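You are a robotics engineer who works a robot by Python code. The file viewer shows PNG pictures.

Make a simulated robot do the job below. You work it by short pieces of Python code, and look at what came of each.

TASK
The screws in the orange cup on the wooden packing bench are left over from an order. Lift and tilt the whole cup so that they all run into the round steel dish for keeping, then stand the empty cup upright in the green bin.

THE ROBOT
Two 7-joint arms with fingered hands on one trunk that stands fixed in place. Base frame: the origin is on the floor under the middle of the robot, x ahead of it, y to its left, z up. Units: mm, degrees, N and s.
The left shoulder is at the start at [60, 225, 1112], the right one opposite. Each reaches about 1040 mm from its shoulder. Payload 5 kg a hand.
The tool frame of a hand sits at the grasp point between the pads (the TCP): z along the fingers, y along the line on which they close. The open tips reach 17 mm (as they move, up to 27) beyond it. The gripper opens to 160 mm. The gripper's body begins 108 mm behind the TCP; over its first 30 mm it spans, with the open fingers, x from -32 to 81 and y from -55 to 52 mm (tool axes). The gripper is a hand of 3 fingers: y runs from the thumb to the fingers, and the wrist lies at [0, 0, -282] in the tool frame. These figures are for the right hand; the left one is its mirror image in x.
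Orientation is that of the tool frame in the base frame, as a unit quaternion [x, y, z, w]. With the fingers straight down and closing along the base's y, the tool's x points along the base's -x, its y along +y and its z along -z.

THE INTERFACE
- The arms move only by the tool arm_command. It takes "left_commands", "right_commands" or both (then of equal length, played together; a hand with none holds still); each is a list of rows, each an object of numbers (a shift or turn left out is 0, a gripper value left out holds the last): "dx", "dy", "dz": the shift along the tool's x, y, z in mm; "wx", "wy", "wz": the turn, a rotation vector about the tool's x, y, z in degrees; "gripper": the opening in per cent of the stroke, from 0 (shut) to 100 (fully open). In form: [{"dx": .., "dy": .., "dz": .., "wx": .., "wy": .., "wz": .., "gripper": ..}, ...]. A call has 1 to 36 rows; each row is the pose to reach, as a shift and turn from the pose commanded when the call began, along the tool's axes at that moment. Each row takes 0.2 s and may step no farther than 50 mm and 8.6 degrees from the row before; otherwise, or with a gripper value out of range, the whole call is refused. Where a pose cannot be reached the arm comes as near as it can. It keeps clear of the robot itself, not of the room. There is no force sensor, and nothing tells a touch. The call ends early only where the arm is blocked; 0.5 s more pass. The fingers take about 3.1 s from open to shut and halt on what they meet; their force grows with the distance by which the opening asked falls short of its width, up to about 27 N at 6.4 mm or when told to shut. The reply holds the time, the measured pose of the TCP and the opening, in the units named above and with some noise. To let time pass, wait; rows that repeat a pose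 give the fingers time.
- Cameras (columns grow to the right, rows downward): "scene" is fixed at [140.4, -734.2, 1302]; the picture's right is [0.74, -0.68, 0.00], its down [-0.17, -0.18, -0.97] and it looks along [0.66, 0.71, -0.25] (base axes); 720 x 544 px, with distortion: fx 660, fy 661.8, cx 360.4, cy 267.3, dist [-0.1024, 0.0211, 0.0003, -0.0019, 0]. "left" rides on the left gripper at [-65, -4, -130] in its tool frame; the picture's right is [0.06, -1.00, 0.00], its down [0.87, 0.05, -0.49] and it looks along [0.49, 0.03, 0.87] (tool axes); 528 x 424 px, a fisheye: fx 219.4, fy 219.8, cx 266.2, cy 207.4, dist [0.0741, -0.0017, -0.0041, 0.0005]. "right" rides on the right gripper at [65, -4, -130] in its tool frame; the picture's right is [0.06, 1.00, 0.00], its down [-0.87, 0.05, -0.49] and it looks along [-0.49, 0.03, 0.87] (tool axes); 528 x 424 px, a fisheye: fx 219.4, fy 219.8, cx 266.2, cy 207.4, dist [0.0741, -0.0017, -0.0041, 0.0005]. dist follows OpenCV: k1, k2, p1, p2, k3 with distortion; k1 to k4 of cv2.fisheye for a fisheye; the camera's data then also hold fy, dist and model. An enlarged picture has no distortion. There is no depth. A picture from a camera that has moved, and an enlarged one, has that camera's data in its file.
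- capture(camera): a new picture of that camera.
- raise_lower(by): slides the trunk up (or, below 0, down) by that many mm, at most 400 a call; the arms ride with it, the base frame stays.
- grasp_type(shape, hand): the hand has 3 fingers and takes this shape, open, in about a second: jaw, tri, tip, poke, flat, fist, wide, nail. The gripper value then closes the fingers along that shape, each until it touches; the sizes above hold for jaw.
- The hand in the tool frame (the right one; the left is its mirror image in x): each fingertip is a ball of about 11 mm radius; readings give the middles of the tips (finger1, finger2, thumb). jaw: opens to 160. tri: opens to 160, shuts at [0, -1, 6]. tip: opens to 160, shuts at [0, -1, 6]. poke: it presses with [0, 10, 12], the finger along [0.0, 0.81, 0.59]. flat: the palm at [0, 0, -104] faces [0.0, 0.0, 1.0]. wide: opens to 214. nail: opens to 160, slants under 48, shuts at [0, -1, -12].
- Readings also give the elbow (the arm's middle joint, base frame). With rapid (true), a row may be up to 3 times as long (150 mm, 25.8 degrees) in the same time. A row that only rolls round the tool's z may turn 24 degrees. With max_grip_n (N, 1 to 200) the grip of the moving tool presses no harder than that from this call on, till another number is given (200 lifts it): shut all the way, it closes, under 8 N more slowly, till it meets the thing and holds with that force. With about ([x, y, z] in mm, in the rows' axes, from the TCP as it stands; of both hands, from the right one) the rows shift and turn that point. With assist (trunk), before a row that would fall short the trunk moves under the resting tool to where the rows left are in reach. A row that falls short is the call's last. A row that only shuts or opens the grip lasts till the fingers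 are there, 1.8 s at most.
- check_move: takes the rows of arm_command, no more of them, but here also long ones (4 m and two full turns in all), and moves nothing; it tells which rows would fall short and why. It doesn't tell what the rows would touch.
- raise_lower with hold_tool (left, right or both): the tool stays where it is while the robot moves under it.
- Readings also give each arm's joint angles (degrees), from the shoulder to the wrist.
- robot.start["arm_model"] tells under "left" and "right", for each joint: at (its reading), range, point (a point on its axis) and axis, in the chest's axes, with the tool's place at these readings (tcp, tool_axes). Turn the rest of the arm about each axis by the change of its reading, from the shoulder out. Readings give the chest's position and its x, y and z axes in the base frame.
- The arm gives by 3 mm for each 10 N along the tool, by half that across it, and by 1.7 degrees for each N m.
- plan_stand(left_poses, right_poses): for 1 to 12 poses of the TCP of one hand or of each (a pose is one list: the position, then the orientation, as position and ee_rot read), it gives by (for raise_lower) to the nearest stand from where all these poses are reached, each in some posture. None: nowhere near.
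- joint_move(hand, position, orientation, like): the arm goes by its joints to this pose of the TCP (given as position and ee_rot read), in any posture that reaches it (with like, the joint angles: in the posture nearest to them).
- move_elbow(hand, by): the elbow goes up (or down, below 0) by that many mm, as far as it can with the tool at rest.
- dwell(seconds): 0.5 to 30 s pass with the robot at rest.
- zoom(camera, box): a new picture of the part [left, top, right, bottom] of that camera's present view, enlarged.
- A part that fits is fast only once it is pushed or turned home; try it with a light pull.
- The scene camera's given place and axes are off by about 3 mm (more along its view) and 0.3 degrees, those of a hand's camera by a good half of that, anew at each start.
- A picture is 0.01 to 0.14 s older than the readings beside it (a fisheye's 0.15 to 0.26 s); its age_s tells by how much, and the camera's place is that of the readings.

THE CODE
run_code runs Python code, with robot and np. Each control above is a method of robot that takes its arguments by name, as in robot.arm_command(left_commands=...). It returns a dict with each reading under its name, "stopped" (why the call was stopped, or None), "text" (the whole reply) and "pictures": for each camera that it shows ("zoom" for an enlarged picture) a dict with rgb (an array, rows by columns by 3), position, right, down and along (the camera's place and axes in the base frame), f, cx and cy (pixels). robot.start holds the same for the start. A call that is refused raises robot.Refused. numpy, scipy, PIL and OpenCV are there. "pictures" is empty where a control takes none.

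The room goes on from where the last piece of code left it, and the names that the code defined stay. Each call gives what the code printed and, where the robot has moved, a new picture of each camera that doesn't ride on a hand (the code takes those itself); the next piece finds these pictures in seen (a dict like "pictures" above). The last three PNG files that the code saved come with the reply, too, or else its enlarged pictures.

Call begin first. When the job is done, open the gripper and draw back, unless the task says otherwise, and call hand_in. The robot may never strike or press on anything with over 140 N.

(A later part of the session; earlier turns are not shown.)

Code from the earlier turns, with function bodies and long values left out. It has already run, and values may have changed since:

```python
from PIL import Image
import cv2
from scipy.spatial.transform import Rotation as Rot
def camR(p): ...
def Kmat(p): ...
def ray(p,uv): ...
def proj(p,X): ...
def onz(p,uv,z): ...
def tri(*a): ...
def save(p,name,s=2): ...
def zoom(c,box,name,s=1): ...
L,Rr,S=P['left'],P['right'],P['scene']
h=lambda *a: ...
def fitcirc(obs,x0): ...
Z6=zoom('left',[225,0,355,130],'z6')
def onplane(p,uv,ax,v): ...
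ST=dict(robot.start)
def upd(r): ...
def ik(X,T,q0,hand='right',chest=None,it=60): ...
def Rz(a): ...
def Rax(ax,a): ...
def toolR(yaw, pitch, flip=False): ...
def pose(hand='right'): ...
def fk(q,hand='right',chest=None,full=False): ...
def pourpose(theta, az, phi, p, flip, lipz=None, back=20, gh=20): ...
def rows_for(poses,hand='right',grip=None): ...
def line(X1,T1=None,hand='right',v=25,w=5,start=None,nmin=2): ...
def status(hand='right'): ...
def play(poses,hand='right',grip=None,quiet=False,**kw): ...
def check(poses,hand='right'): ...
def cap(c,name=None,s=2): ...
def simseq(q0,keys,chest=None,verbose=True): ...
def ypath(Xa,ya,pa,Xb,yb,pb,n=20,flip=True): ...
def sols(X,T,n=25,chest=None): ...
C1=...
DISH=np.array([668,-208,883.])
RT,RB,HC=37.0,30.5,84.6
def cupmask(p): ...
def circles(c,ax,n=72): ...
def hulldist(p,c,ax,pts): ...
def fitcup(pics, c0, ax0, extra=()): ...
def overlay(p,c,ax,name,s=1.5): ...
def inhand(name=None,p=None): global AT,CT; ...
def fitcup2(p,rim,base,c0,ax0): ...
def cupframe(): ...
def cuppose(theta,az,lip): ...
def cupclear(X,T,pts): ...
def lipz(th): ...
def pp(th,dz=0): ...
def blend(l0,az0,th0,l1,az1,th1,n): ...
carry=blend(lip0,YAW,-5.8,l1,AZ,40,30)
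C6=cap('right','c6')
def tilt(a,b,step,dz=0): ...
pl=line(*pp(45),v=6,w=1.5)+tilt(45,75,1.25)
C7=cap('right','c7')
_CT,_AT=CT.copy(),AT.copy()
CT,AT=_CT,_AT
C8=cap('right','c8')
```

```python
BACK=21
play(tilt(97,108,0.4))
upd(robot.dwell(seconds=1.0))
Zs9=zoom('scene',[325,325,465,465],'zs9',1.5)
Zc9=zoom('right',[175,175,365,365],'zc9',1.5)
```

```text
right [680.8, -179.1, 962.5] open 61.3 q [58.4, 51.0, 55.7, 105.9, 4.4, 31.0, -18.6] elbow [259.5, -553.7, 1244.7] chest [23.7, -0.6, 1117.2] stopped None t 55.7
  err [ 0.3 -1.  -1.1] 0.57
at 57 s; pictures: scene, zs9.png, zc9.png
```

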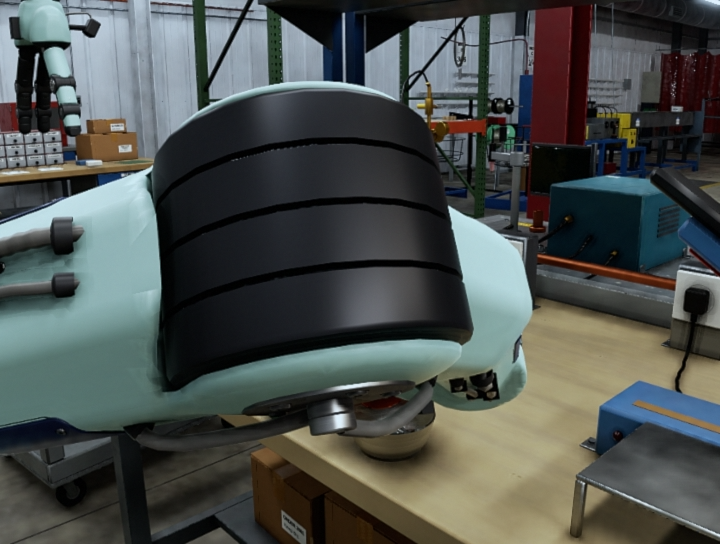

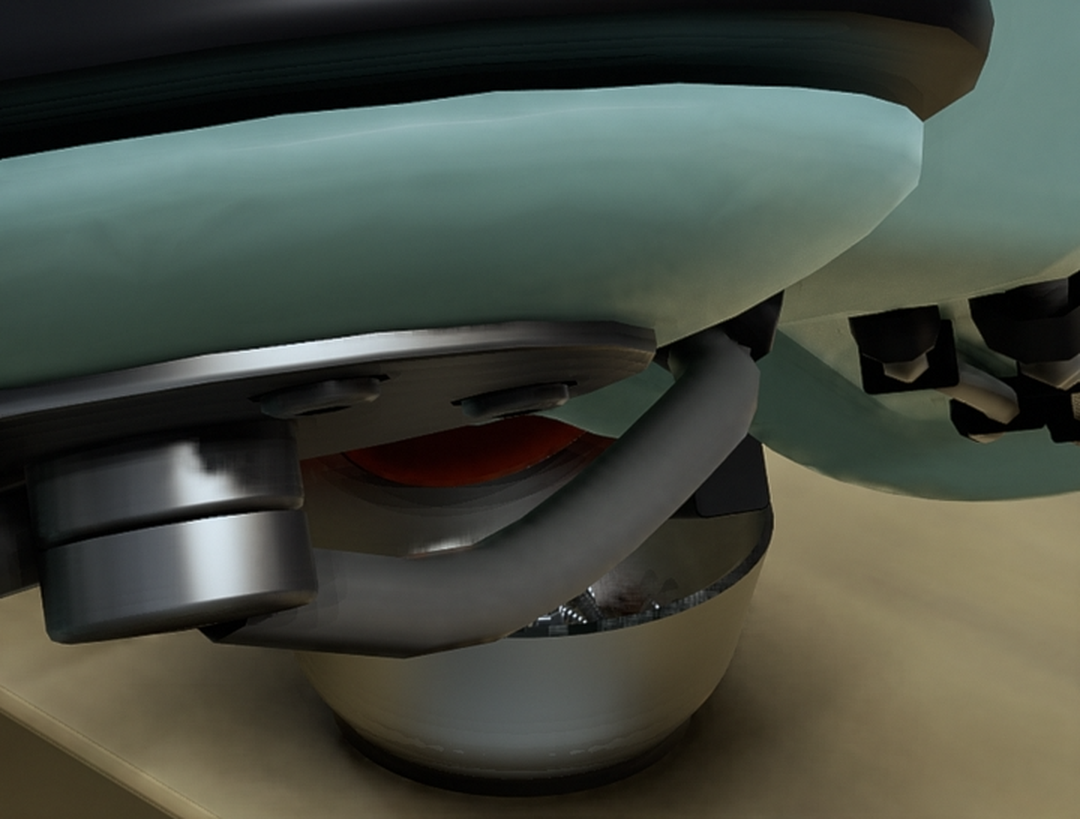

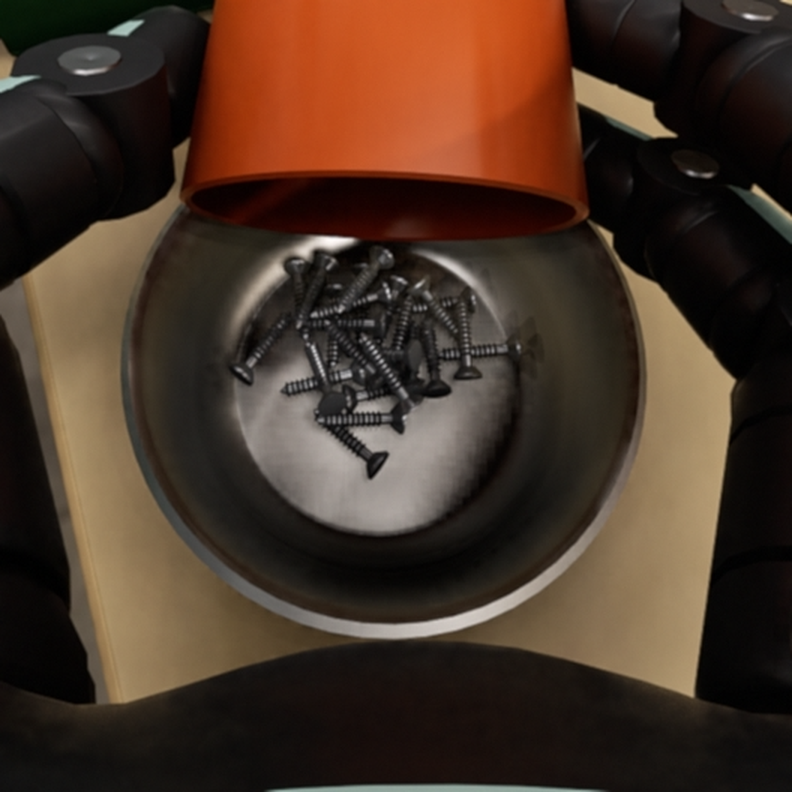

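```python
BACK=19
play(tilt(108,126,0.55,dz=2))
upd(robot.dwell(seconds=1.5))
C10=cap('right','c10')
Zc10=zoom('right',[175,175,365,365],'zc10',1.5)
```

```text
right [674.1, -191.2, 964.0] open 61.3 q [68.7, 67.6, 64.5, 103.3, 4.5, 38.2, -32.2] elbow [234.0, -592.5, 1127.5] chest [23.7, -0.6, 1117.2] stopped None t 64.5
  err [0.1 0.8 0.1] 0.71
at 66 s; pictures: scene, c10.png, zc10.png
```

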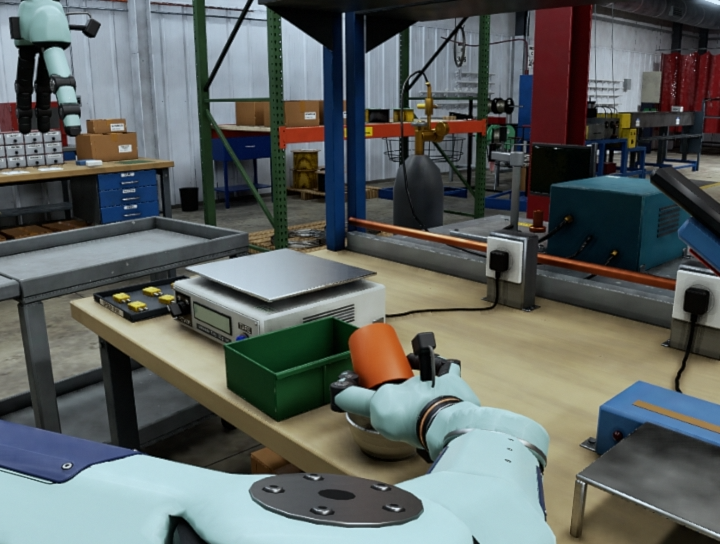

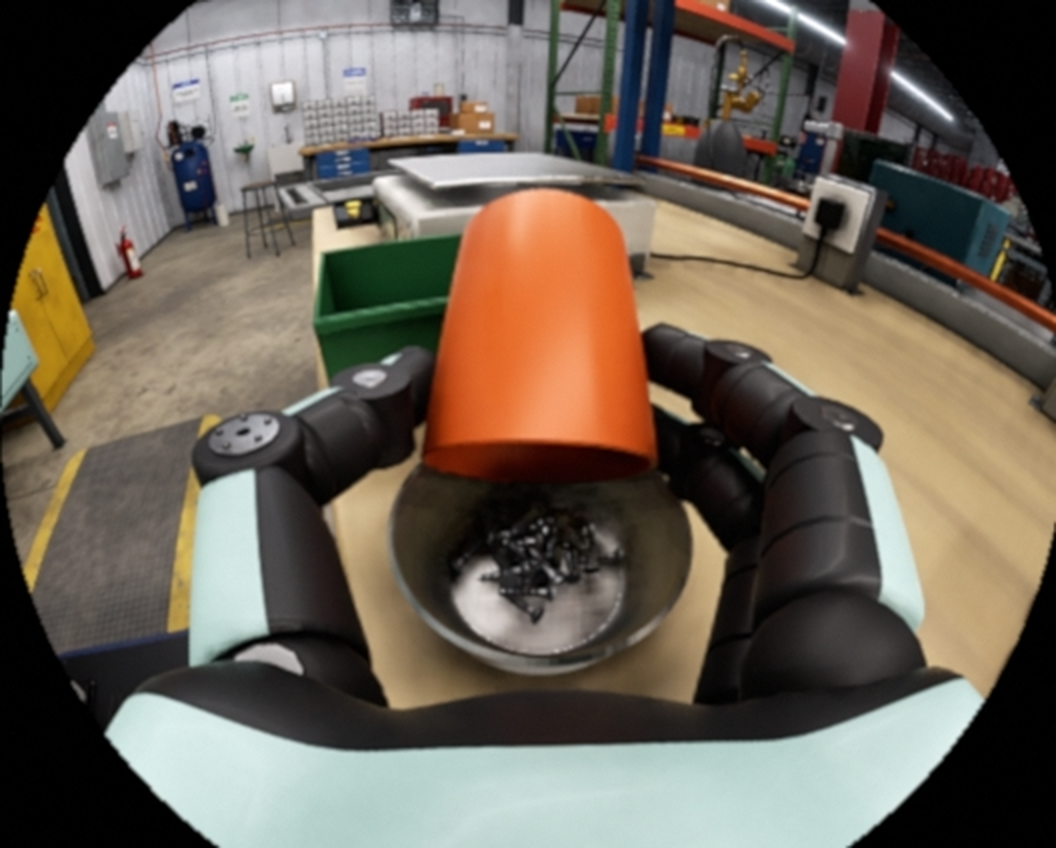

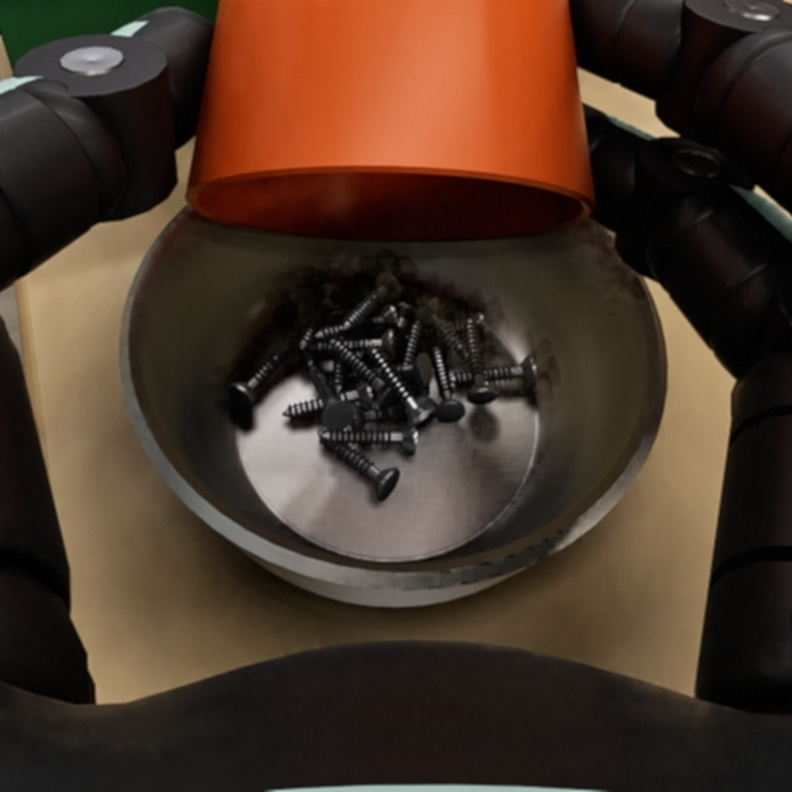

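```python
pl=line(*pp(126,14),v=5)+tilt(126,64,2.0,dz=14)
print(len(pl))
play(pl)
upd(robot.dwell(seconds=0.5))
Zs11=zoom('scene',[325,290,465,465],'zs11',1.5)
u,v=proj(S,pose()[0]); Zs12=zoom('scene',[int(u-50),int(v-45),int(u+55),int(v+50)],'zs12',1.5)
Image.fromarray((255*(Zs12['rgb']/255.)**0.5).astype(np.uint8)).resize((Zs12['rgb'].shape[1]*3//2,Zs12['rgb'].shape[0]*3//2)).save('zs12.png')
C11=cap('right','c11')
```

```text
35
right [688.8, -158.2, 993.3] open 60.8 q [5.1, 32.2, 12.6, 92.8, -27.8, 53.6, 23.2] elbow [306.6, -345.2, 1406.1] chest [23.6, -0.4, 1117.2] stopped None t 74.0
  err [-1.8 -1.6 -1.3] 0.33
at 75 s; pictures: scene, zs11.png, zs12.png, c11.png
```

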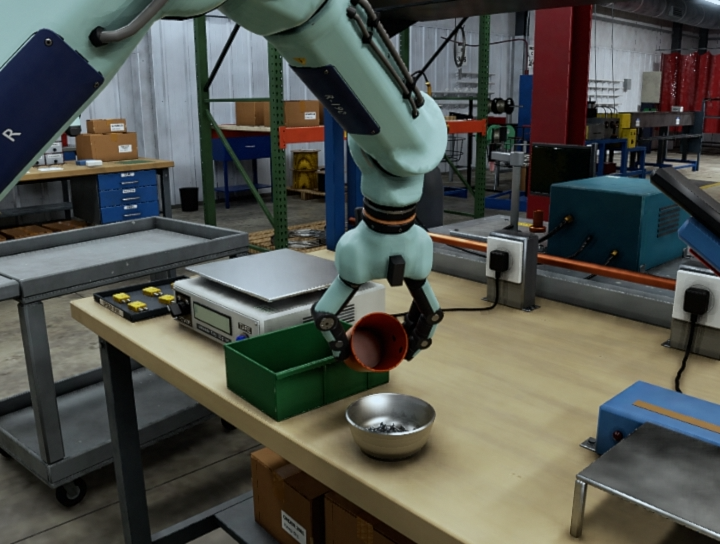

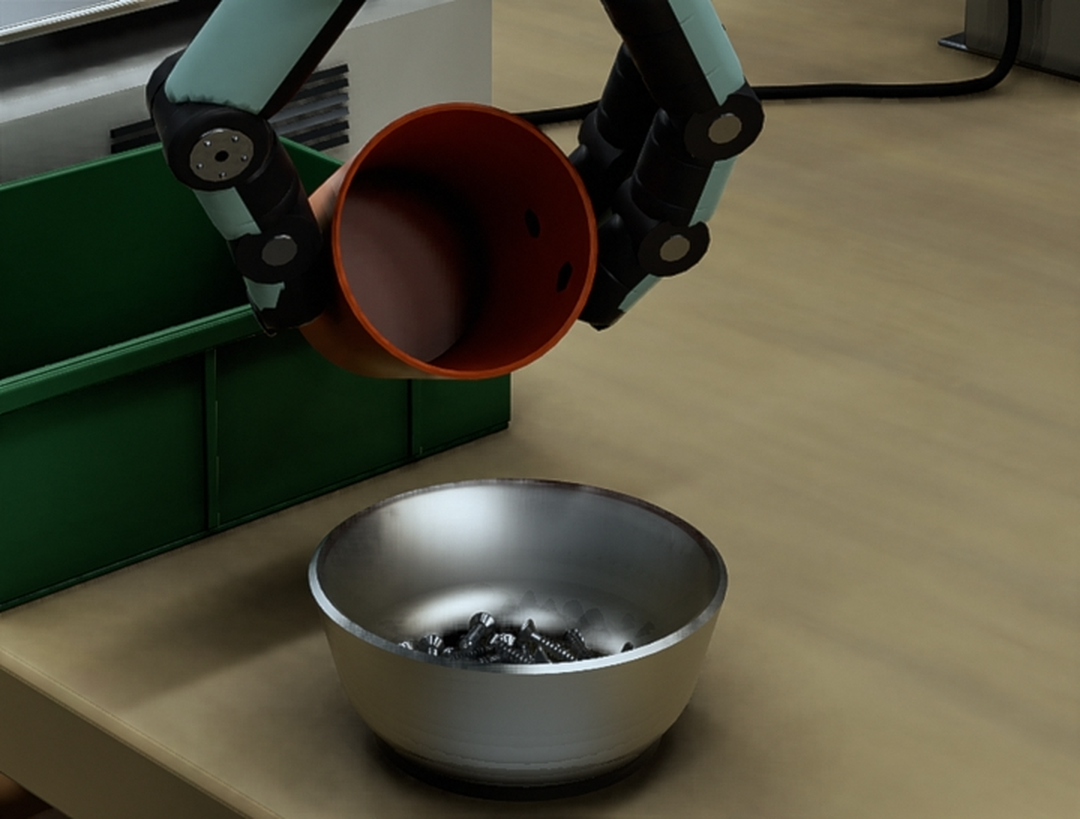

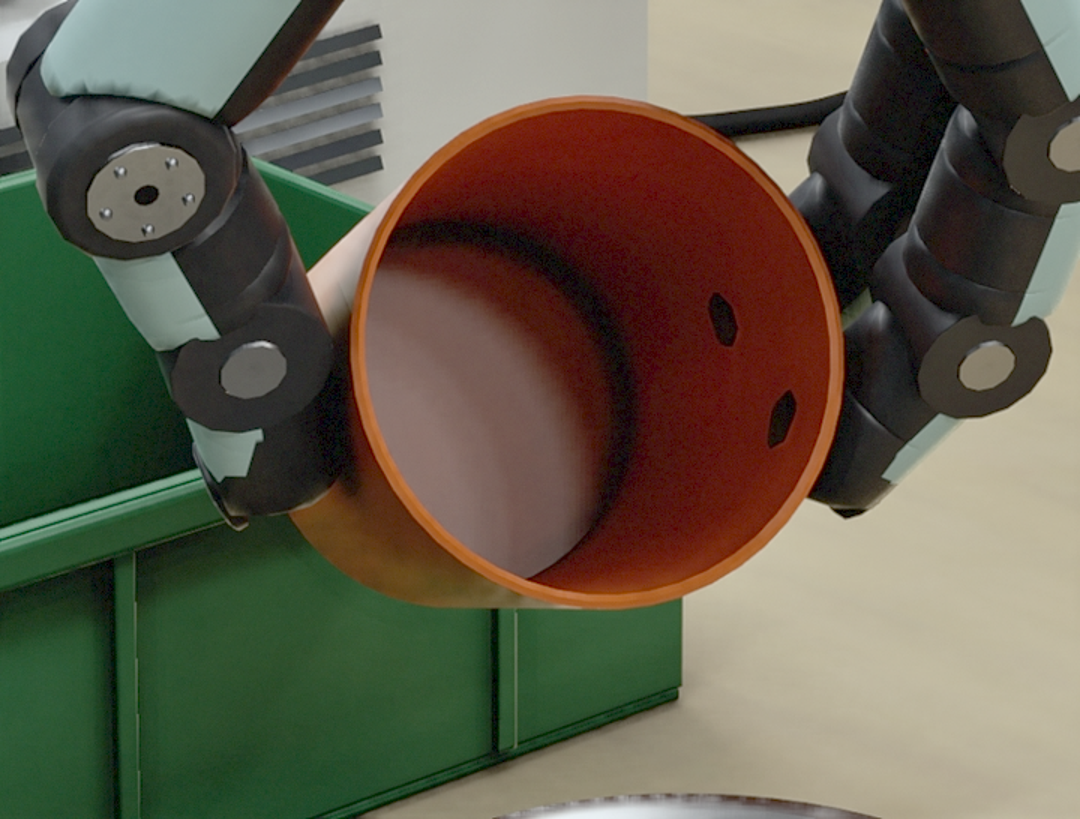

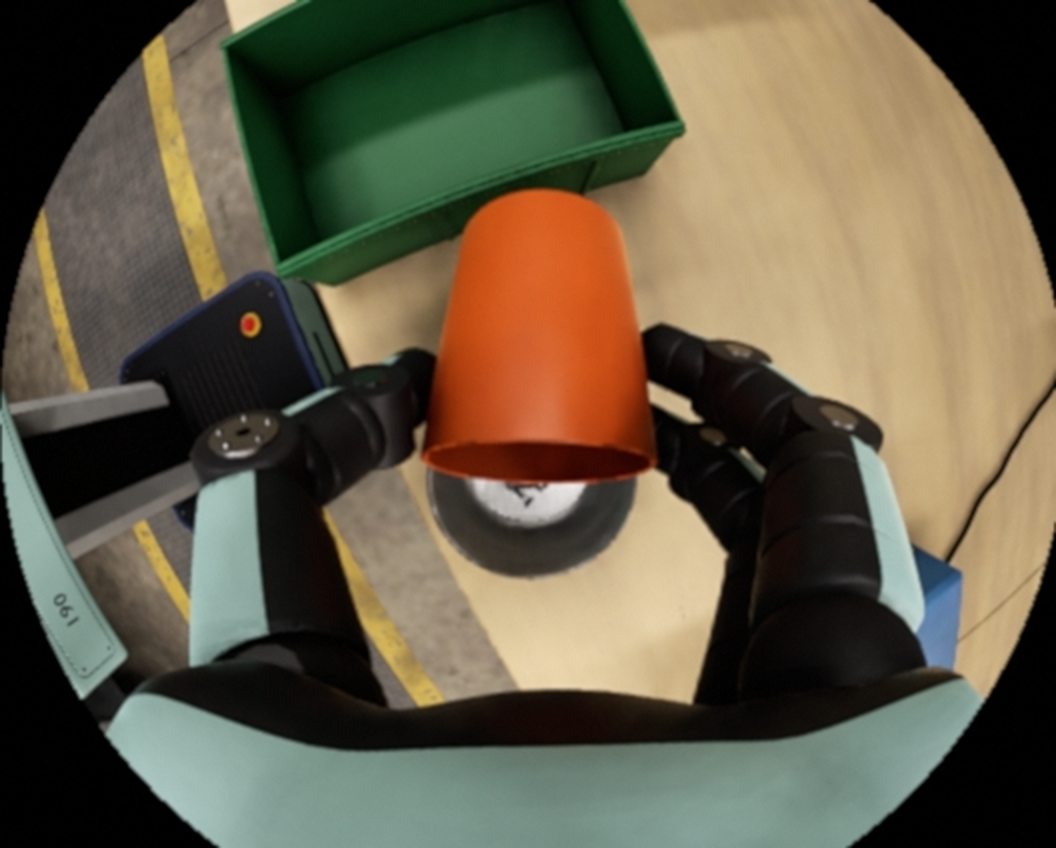

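```python
print('near-left',tri((C7,h(231,68)),(C8,h(278,140)),(C11,h(221,46)),(Z6,(121,481))))
print('near-right',tri((C7,h(262,279)),(C8,h(280,288)),(C11,h(276,275)),(C6,h(296,233))))
print('far-right',tri((C7,h(683,140)),(C8,h(660,194)),(C11,h(686,130)),(C6,h(696,85)),(C1,h(813,176))))
print('far-left',tri((C8,h(560,83)),(C1,h(951,171)),(Z6,(97,30))))
print('floor corner near-left',tri((C7,h(291,128)),(C8,h(316,213)),(C11,h(285,95))))
Zc11=zoom('right',[195,75,345,255],'zc11',1.5)
def upright(xy,zbase,yaw):
    W=Rz(yaw);F=cupframe();T=W@F.T
    return np.array([xy[0],xy[1],zbase+HC])-T@CT,T
for yb in (60,75,87):
    print(yb)
    for q in sols(*upright((703,3),887,yb),n=10):
        x,t,pts,_=fk(q,full=True); print('  ',q.round(),pts[3].round())
```

```text
near-left (array([607.8,  77.2, 946.1]), [1.3, 1.8, 0.5, 1.6])
near-right (array([602.3, -67.4, 950.4]), [0.6, 0.5, 1.3, 0.8])
far-right (array([800.6, -77.8, 949.6]), [1.4, 0.6, 0.5, 1.5, 1.6])
far-left (array([807.1,  65.9, 947.3]), [4.0, 3.5, 1.4])
floor corner near-left (array([614.2,  78. , 876.6]), [1.4, 0.2, 1.2])
60
   [ 24.  49.  45. 104. 138. -21.  77.] [ 394. -407. 1302.]
   [ -0.  40.  10. 104.  34.  19. 172.] [ 379. -315. 1377.]
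   [ 22.  47.  41. 104. 145. -19.  70.] [ 392. -398. 1313.]
   [-14.  40.  -9. 104.  56.  29. 151.] [ 372. -261. 1398.]
   [ -9.  40.  -2. 104.  50.  25. 157.] [ 375. -282. 1391.]
   [ -14.   40.   -8.  104. -110.  -28.  -14.] [ 372. -263. 1397.]
   [   8.   41.   20.  104.   13.   16. -168.] [ 383. -343. 1361.]
   [ 28.  53.  52. 104. 127. -27.  88.] [ 398. -425. 1275.]
   [ -5.  40.   3. 104.  44.  22. 163.] [ 377. -296. 1386.]
75
   [ 36.  72.  75.  94. 130. -58.  78.] [ 419. -450. 1147.]
   [ -9.  44.  -5.  94.  33.  44. 152.] [ 394. -275. 1371.]
   [  16.   48.   32.   94.  -10.   35. -171.] [ 404. -373. 1315.]
   [  19.   50.   37.   94.  -19.   35. -164.] [ 405. -387. 1301.]
   [ -11.   44.   -8.   94. -121.  -45.   -6.] [ 393. -267. 1373.]
   [  18.   49.   35.   94.  -15.   35. -167.] [ 405. -381. 1307.]
   [ -20.   46.  -21.   94. -108.  -52.  -11.] [ 390. -227. 1381.]
   [-27.  48. -33.  94. -97. -60. -13.] [ 388. -188. 1381.]
   [-20.  46. -23.  94.  45.  53. 141.] [ 390. -222. 1381.]
87
   [  -0.   48.    6.   84. -139.  -55.    4.] [ 415. -301. 1336.]
   [  13.   51.   28.   84. -163.  -51.   19.] [ 420. -355. 1300.]
   [ 28.  63.  58.  84. 161. -58.  46.] [ 428. -415. 1213.]
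   [ 29.  64.  60.  84. 159. -59.  48.] [ 429. -418. 1205.]
   [ -22.   51.  -28.   84. -105.  -70.   -9.] [ 409. -202. 1356.]
   [  27.   61.   55.   84.  -45.   56. -167.] [ 427. -410. 1225.]
   [  29.   65.   61.   84.  -54.   59. -163.] [ 429. -419. 1201.]
   [  23.   58.   48.   84.  -35.   54. -172.] [ 425. -398. 1249.]
   [ 27.  62.  55.  84. 164. -56.  44.] [ 428. -411. 1222.]
   [ -4.  48.   1.  84.  17.  57. 151.] [ 414. -287. 1342.]
at 75 s; pictures: zc11.png
```

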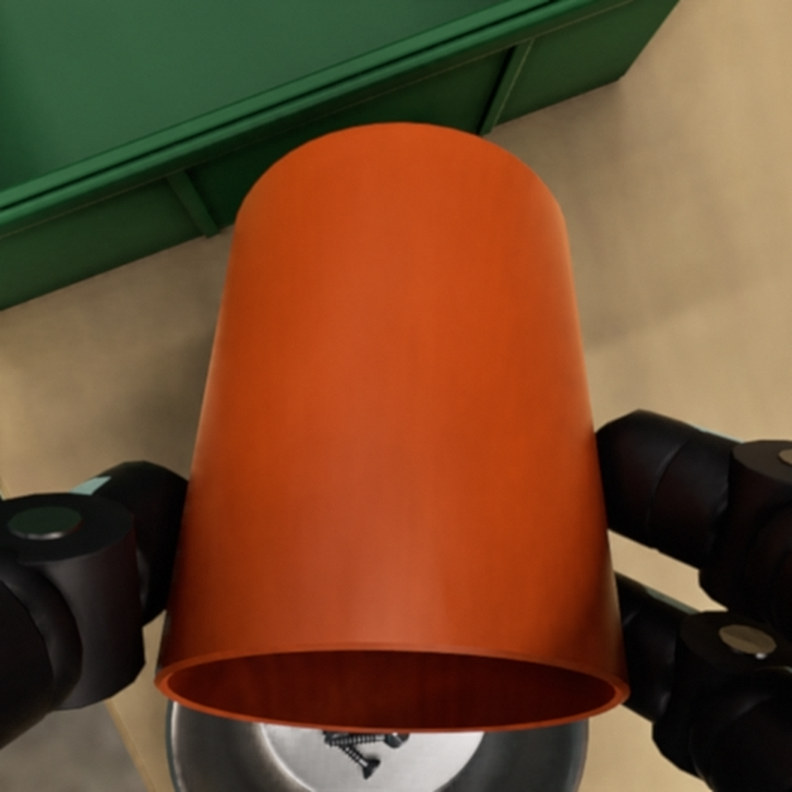

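```python
X,T=pose()
X1,T1=upright((740,-120),1030,-35)
pl=line(X+[0,0,50],T,v=15)+line(X1,T1,v=15,w=4.5,start=(X+[0,0,50],T))
print(len(pl))
r=check(pl[:36])
if 'every row' in r['text']:
    play(pl)
X2,T2=upright((704,-10),1030,85)
q2,e=ik(X2,T2,[-12,42,-10,82,-120,-65,0]); print(q2,e)
q1=np.array(ST['right_joint angles'])
for s in np.linspace(0,1,7):
    x,t=fk(q1+(q2-q1)*s); print(x.round(),round(np.degrees(np.arccos((t@AT)[2]))))
```

```text
34
every row is in reach
right fingertips at the last pose, as now bent (base frame): [[759.0, -83.0, 1078.0], [776.0, -96.0, 1099.0], [719.0, -157.0, 1088.0]]
right [741.5, -120.0, 1091.6] open 60.8 q [-29.7, 35.4, -1.9, 95.0, -90.1, 67.8, -5.5] elbow [290.9, -204.1, 1440.6] chest [23.7, -0.4, 1117.8] stopped None t 81.8
  err [1.5 1.6 0.7] 0.67
[ -15.6   38.1  -12.5   79.2 -123.8  -73.    13.9] 0.00023952743356322388
code28:13: RuntimeWarning: invalid value encountered in arccos
  x,t=fk(q1+(q2-q1)*s); print(x.round(),round(np.degrees(np.arccos((t@AT)[2]))))
Traceback (most recent call last):
  File "code28", line 13, in <module>
    x,t=fk(q1+(q2-q1)*s); print(x.round(),round(np.degrees(np.arccos((t@AT)[2]))))
                                          ~~~~~^^^^^^^^^^^^^^^^^^^^^^^^^^^^^^^^^^
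ValueError: cannot convert float NaN to integer
at 82 s; pictures: scene
```

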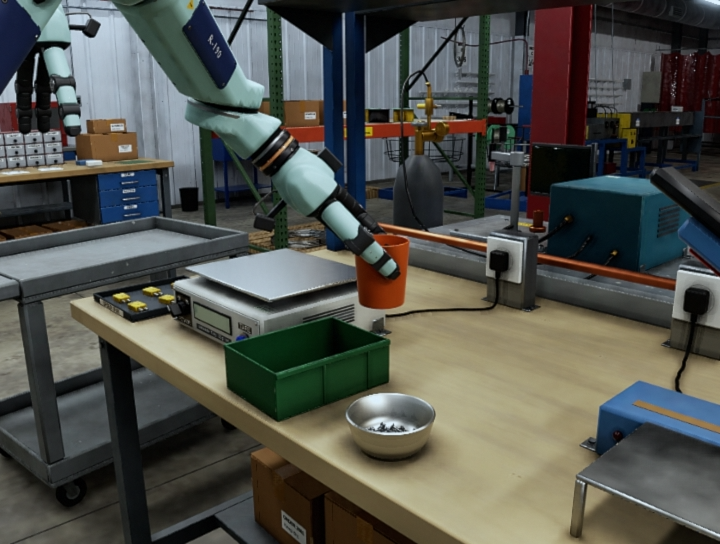

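```python
for s in np.linspace(0,1,7):
    x,t=fk(q1+(q2-q1)*s); print(x.round(),round(np.degrees(np.arccos(min(1,(t@AT)[2])))))
pl=[upright(np.array([740,-120])+(np.array([704,-10])-[740,-120])*s,1030,-35+120*s) for s in np.linspace(0,1,31)[1:]]
r=check(pl)
```

```text
[ 743. -121. 1093.] 0
[ 825.  -81. 1123.] 9
[ 867.  -31. 1151.] 16
[ 868.   14. 1163.] 18
[ 835.   41. 1155.] 16
[ 777.   36. 1127.] 10
[ 705.   -9. 1091.] 0
every row is in reach
right fingertips at the last pose, as now bent (base frame): [[663.0, -13.0, 1076.0], [666.0, 8.0, 1097.0], [746.0, -10.0, 1087.0]]
at 82 s; pictures: scene
```

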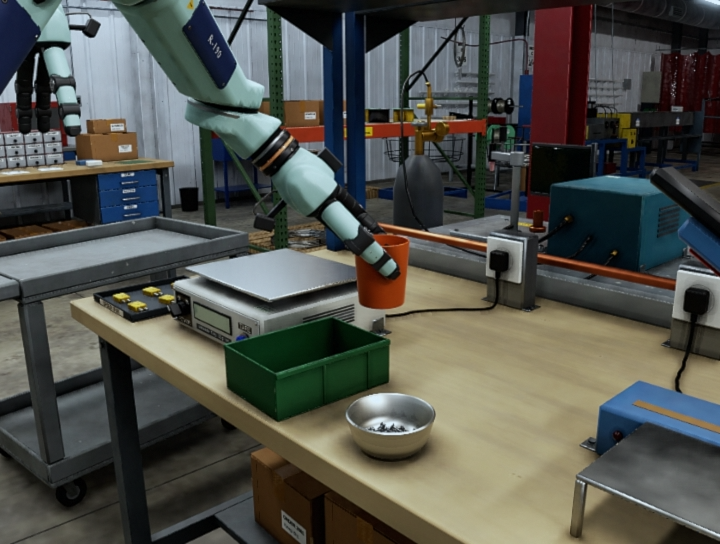

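```python
r=upd(robot.joint_move(hand='right',position=X2.tolist(),orientation=Rot.from_matrix(T2).as_quat().tolist(),like=q2.tolist()))
status(); print(ST['right_fingertips'])
upd(robot.dwell(seconds=0.5))
C12=cap('right','c12')
_CT,_AT=CT.copy(),AT.copy(); inhand('o12'); CT,AT=_CT,_AT
```

```text
Traceback (most recent call last):
  File "code30", line 2, in <module>
    r=upd(robot.joint_move(hand='right',position=X2.tolist(),orientation=Rot.from_matrix(T2).as_quat().tolist(),like=q2.tolist()))
          ~~~~~~~~~~~~~~~~^^^^^^^^^^^^^^^^^^^^^^^^^^^^^^^^^^^^^^^^^^^^^^^^^^^^^^^^^^^^^^^^^^^^^^^^^^^^^^^^^^^^^^^^^^^^^^^^^^^^^^^
Refused: it found no way there; nothing moved
at 82 s; pictures: scene
```

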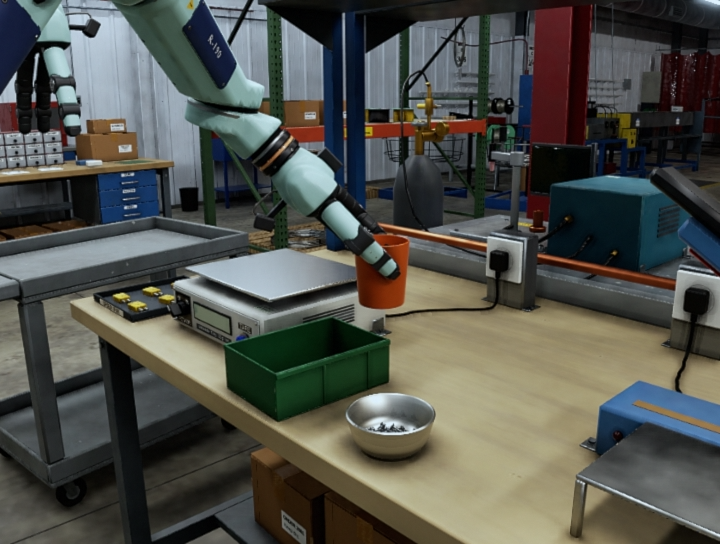

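```python
pl=[upright(np.array([740,-120])+(np.array([704,-10])-[740,-120])*s,1030,-35+120*s) for s in np.linspace(0,1,37)[1:]]
r=check(pl)
if 'every row' in r['text']:
    play(pl)
    upd(robot.dwell(seconds=0.5))
    C12=cap('right','c12')
    _CT,_AT=CT.copy(),AT.copy(); inhand('o12'); CT,AT=_CT,_AT
    print(ST['right_fingertips'])
```

```text
every row is in reach
right fingertips at the last pose, as now bent (base frame): [[663.0, -13.0, 1076.0], [666.0, 8.0, 1097.0], [746.0, -10.0, 1087.0]]
right [703.3, -9.6, 1090.5] open 60.8 q [25.9, 53.2, 63.9, 78.9, -48.3, 70.3, -163.5] elbow [377.0, -411.9, 1288.3] chest [23.7, -0.4, 1117.8] stopped None t 89.9
  err [-2.1 -0.4 -0.4] 0.48
rim centre in tool [-16.6   3.3 -16.5] pitch eq 47.7 side 0.8 res 0.3 | world rim [ 700.4   -8.9 1114.1] tilt 1.6
[[14.2, 40.9, 6.1], [-15.2, 40.1, 6.6], [0.1, -41.5, 4.7]]
at 90 s; pictures: scene, c12.png, o12.png
```

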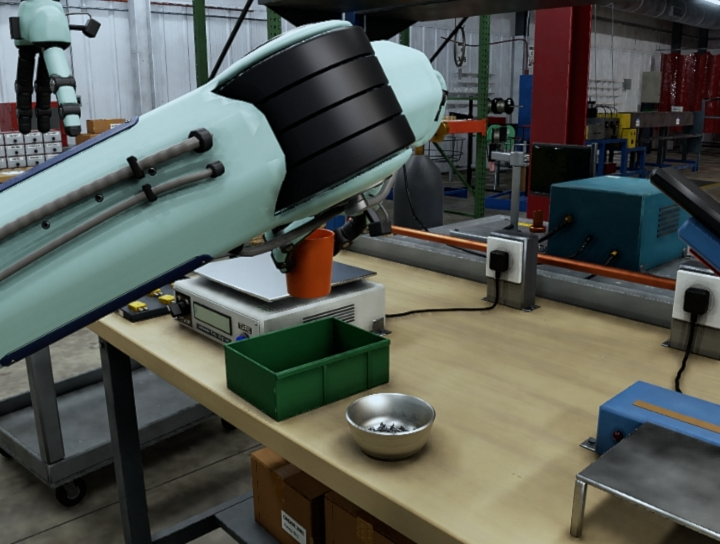

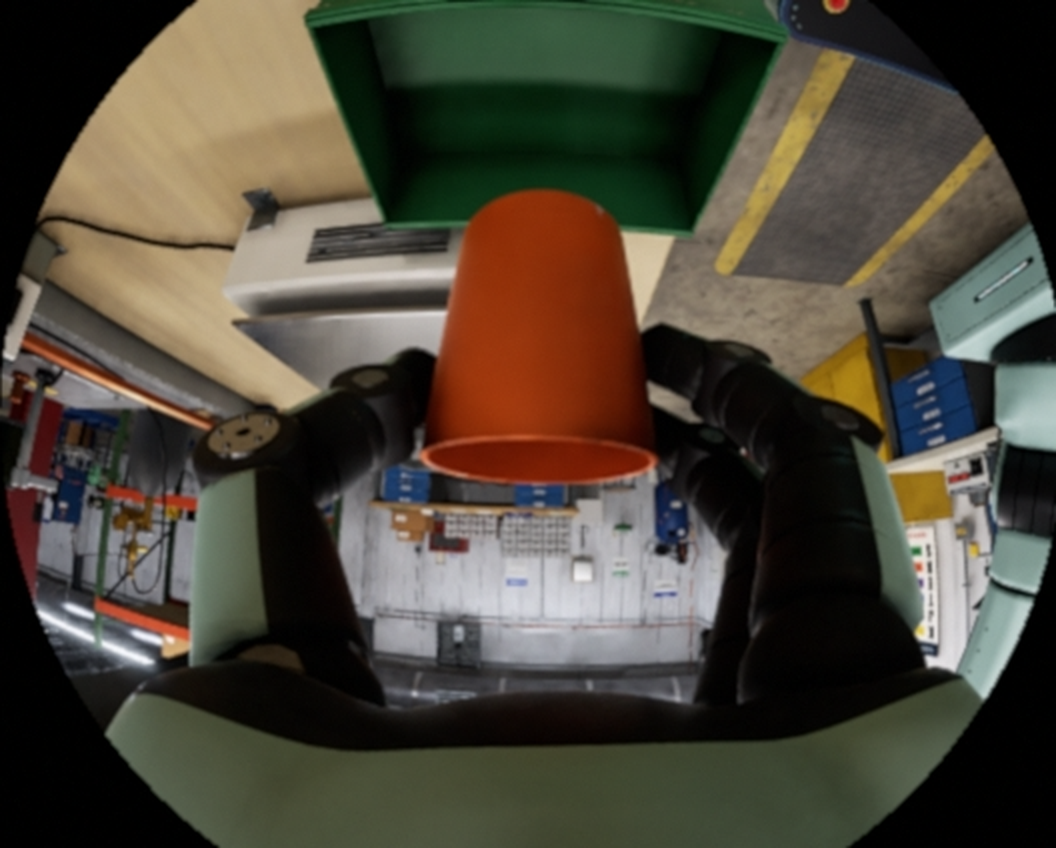

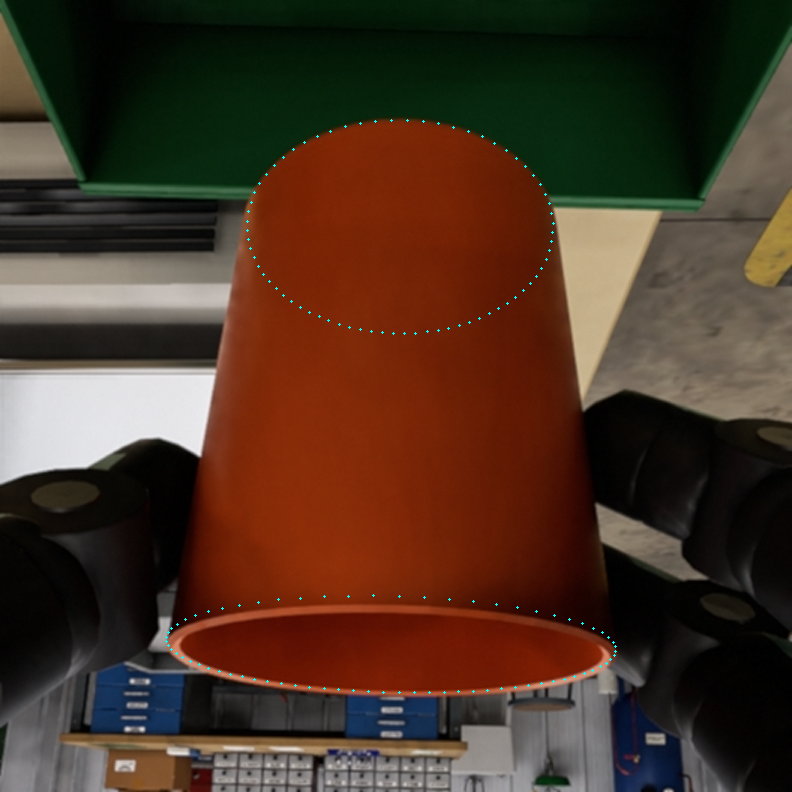

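```python
Zc12=robot.zoom(camera='right',box=[190,75,350,265])['pictures']['zoom']
rim12=np.array([(168,642),(200,622),(290,609),(390,604),(490,610),(580,626),(616,655),(580,677),(490,690),(400,694),(300,688),(205,669)])/1.5
b12=np.array([(249,195),(280,155),(335,128),(400,118),(465,128),(520,158),(553,205)])/1.5
X,T=pose()
c,ax,res=fitcup2(Zc12,rim12,b12,X+T@CT,T@AT)
CT=T.T@(c-X); AT=T.T@ax
print(c,ax*100,res,CT,np.degrees(np.arctan2(-AT[2],-AT[0])),np.degrees(np.arcsin(AT[1])))
print('bin corners',onz(C12,[h(305,18),h(787,38),h(694,236),h(385,226)],950))
CT[1]-=1.5
PXY=(705,4)
pl=line(*upright(PXY,975,85),v=14); pl+=line(*upright(PXY,901,85),v=9,start=pl[-1])
r=check(pl+[upright(PXY,883,85)])
if 'every row' in r['text']:
    play(pl)
    upd(robot.dwell(seconds=0.5))
    C13=cap('right','c13')
    Zs13=zoom('scene',[210,250,440,440],'zs13',1.5)
```

```text
[ 699.9   -9.2 1114.8] [ -0.6  -1.5 100. ] [-0.3  0.2 -1.   0.2  0.2  0.7 -1.4  0.4 -0.   0.8  0.5 -0.6  0.8  0.5 -0.6 -0.2 -0.1  0.   1.4] [-16.8   3.8 -17.3] 46.93675511447115 1.2073310427180648
bin corners [[797.1 -75.1 950. ]
 [599.  -63.2 950. ]
 [605.1  76.4 950. ]
 [805.   65.7 950. ]]
every row is in reach
right fingertips at the last pose, as now bent (base frame): [[667.0, 0.0, 930.0], [670.0, 22.0, 950.0], [750.0, 3.0, 939.0]]
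right [707.5, 3.6, 961.9] open 60.8 q [27.5, 62.7, 59.3, 83.3, -52.4, 58.6, -160.8] elbow [401.1, -413.9, 1222.3] chest [23.5, -0.6, 1119.8] stopped None t 94.3
  err [0.8 0.2 0.5] 0.27
at 95 s; pictures: scene, c13.png, zs13.png
```

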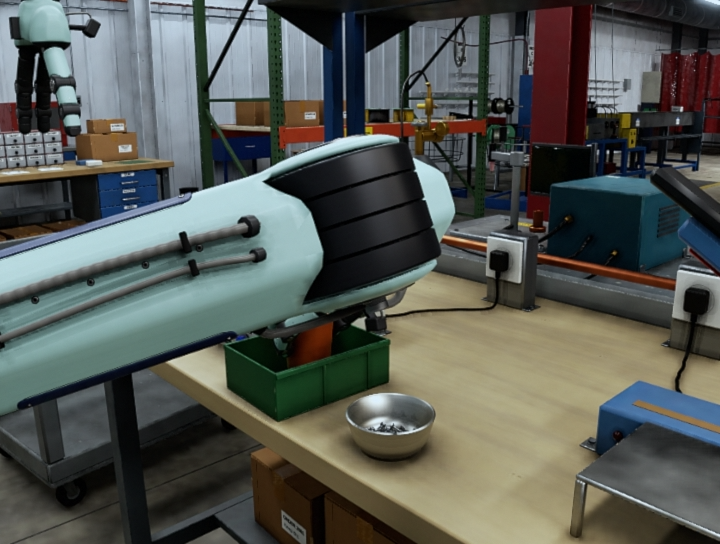

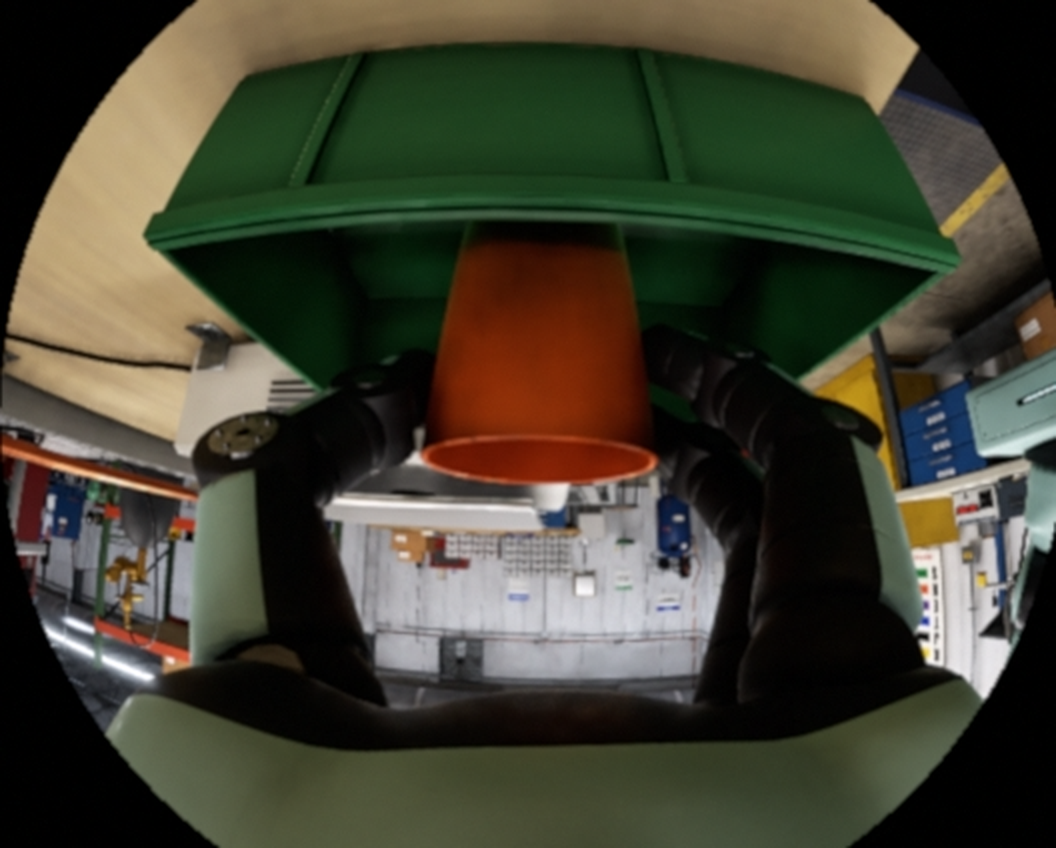

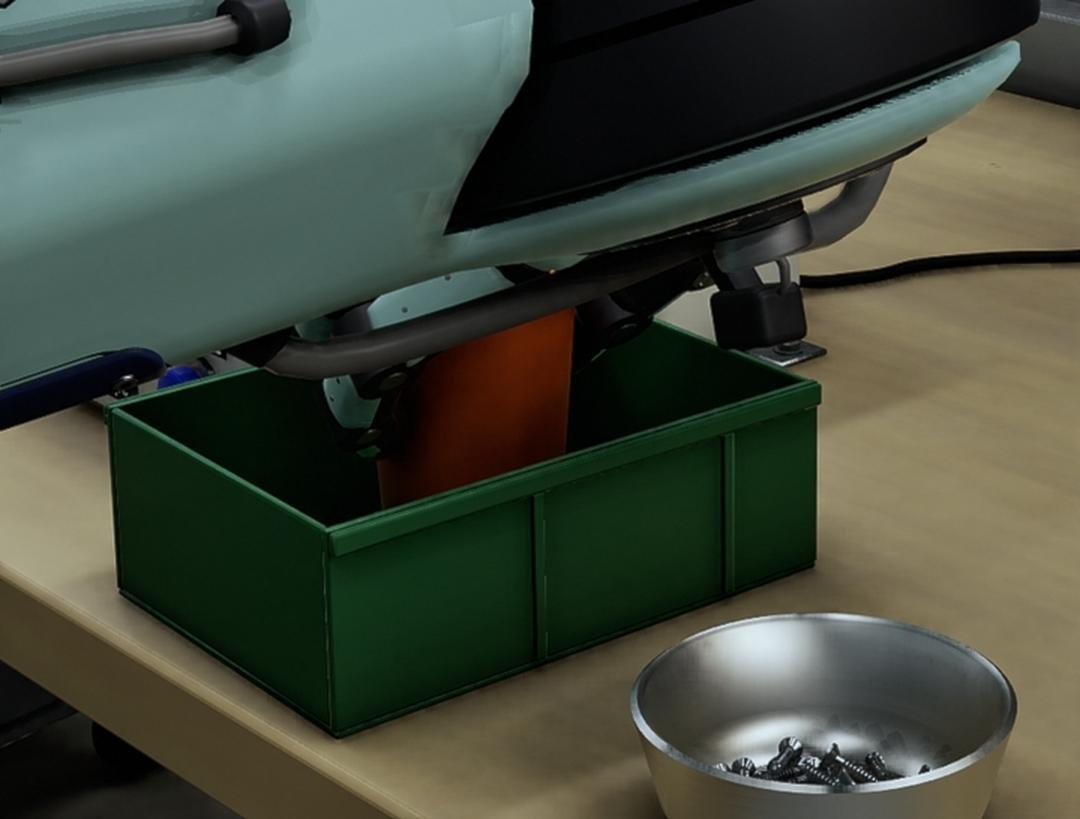

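```python
def rimimg():
    p=robot.zoom(camera='right',box=[225,200,315,260])['pictures']['zoom']; return p
def rimrows(p):
    a=cv2.GaussianBlur(p['rgb'].astype(float),(0,0),1.0); H,W,_=a.shape
    col=a[:,W//2-40:W//2+40].mean(1)
    o=col[:,0]-col[:,2]; g=np.gradient(o); j=np.argmin(g); w=-g[j-3:j+4]; far=(w*np.arange(j-3,j+4)).sum()/w.sum()
    g2=np.gradient(col[:,1]); k=np.argmax(g2[:j-25]); w=g2[k-2:k+3]; near=(w*np.arange(k-2,k+3)).sum()/w.sum()
    return round(near,1),round(far,1)
def shift(dw,n=2):
    X,T=pose(); d=T.T@np.array(dw,float)
    return upd(robot.arm_command(right_commands=[dict(dx=d[0]*s,dy=d[1]*s,dz=d[2]*s) for s in np.linspace(0,1,n+1)[1:]]))
def basez():
    X,T=pose(); return round((X+T@(CT-AT*HC))[2],1)
p=rimimg(); print(basez(),rimrows(p),p['f'])
play(line(*upright(PXY,891,85),v=4),quiet=True); robot.dwell(seconds=0.5)
p=rimimg(); r0=rimrows(p); print(basez(),r0)
for i in range(4):
    shift([0,0,-1.6]); upd(robot.dwell(seconds=0.5))
    p=rimimg(); r1=rimrows(p); print(basez(),r1,ST['right_fingertips'],ST['stopped'])
    if max(abs(r1[0]-r0[0]),abs(r1[1]-r0[1]))>2: break
C14=cap('right','c14')
```

```text
901.8 (np.float64(190.2), np.float64(330.2)) 1253.5
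889.2 (np.float64(190.1), np.float64(330.1))
888.2 (np.float64(190.1), np.float64(330.1)) [[14.2, 40.9, 6.1], [-15.2, 40.1, 6.6], [0.1, -41.5, 4.7]] None
887.4 (np.float64(190.0), np.float64(330.1)) [[14.2, 40.9, 6.1], [-15.2, 40.1, 6.6], [0.1, -41.5, 4.7]] None
886.5 (np.float64(190.0), np.float64(330.2)) [[14.2, 40.9, 6.1], [-15.2, 40.1, 6.6], [0.1, -41.5, 4.7]] None
883.8 (np.float64(190.0), np.float64(330.4)) [[14.2, 40.9, 6.1], [-15.2, 40.1, 6.6], [0.1, -41.5, 4.7]] None
at 102 s; pictures: scene, c14.png
```

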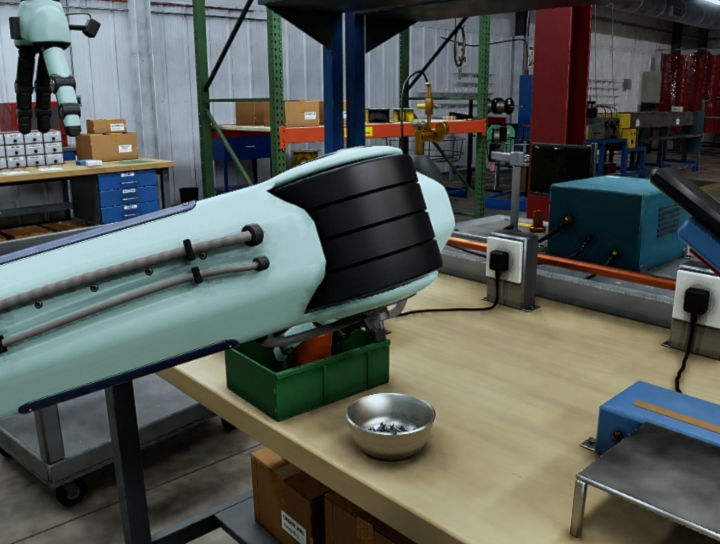

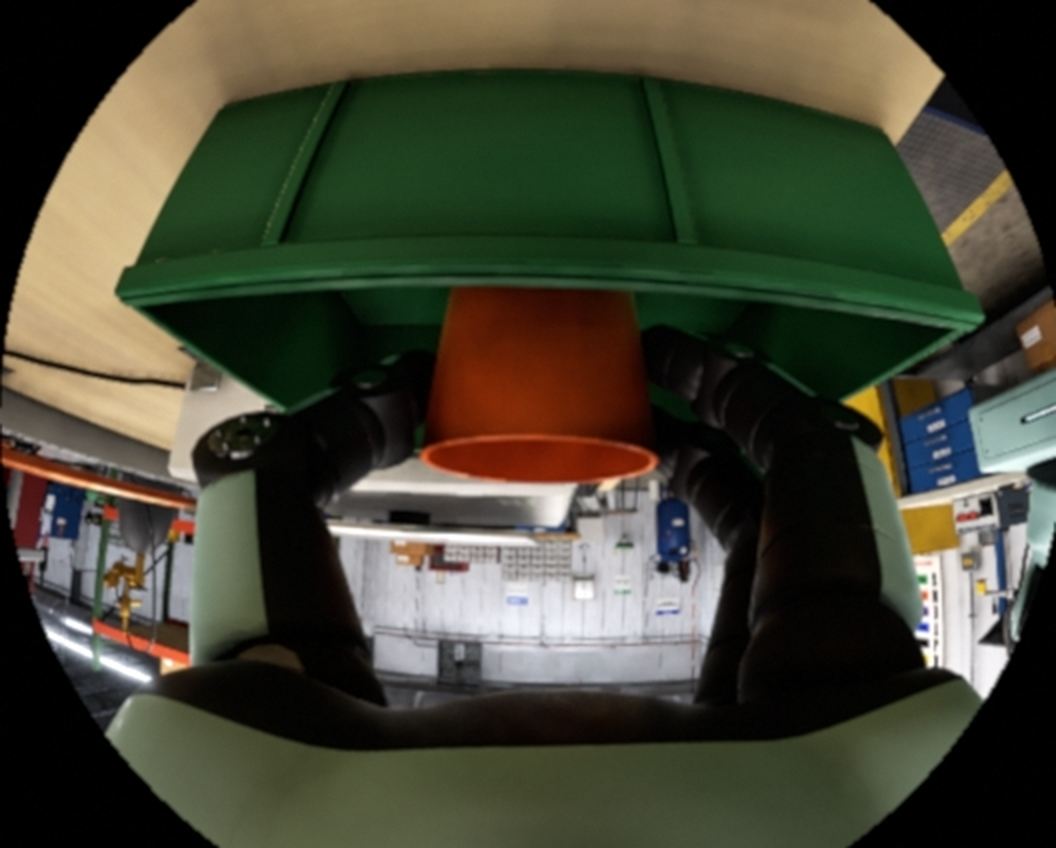

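```python
print(ST['right_position'])
for i in range(4):
    shift([0,0,-1.1]); upd(robot.dwell(seconds=0.5))
    p=rimimg(); r1=rimrows(p); print(ST['right_position'],basez(),r1,ST['right_fingertips'],ST['stopped'])
    if max(abs(r1[0]-r0[0]),abs(r1[1]-r0[1]))>1.5: break
```

```text
[707.9, 4.4, 944.2]
[708.0, 4.0, 944.4] 884.0 (np.float64(190.1), np.float64(332.1)) [[14.2, 40.9, 6.1], [-15.2, 40.1, 6.6], [0.1, -41.5, 4.7]] None
at 103 s; pictures: scene, 131_zoom.png
```

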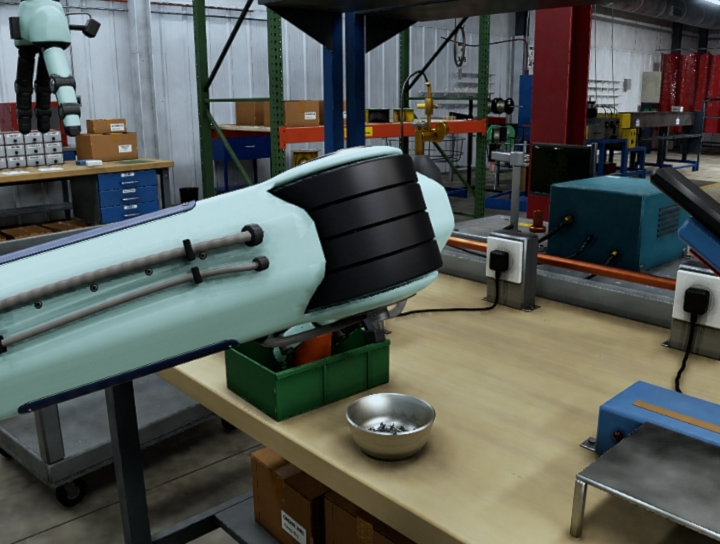

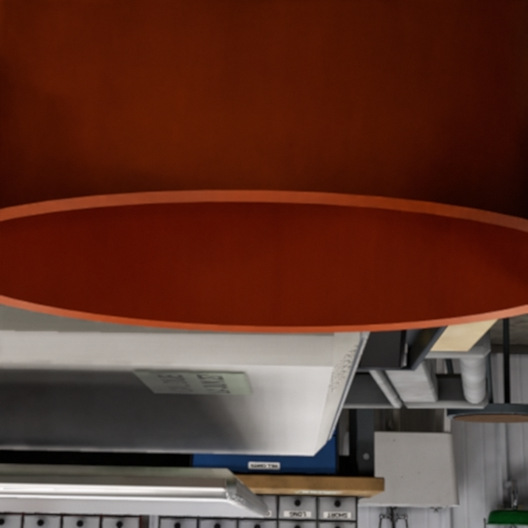

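```python
r=upd(robot.arm_command(right_commands=[dict(gripper=g) for g in (38,40,42,44,46,49,52,55,58,58)]))
status(); print(ST['right_fingertips'])
upd(robot.dwell(seconds=0.5))
C15=cap('right','c15')
```

```text
right [707.4, 3.8, 943.1] open 90.9 q [27.6, 63.7, 58.3, 84.0, -52.9, 56.8, -160.5] elbow [403.6, -412.6, 1213.4] chest [23.5, -0.7, 1119.8] stopped None t 105.9
[[14.7, 55.3, 5.3], [-15.3, 56.9, 6.4], [-0.5, -58.1, 4.3]]
at 106 s; pictures: scene, c15.png
```

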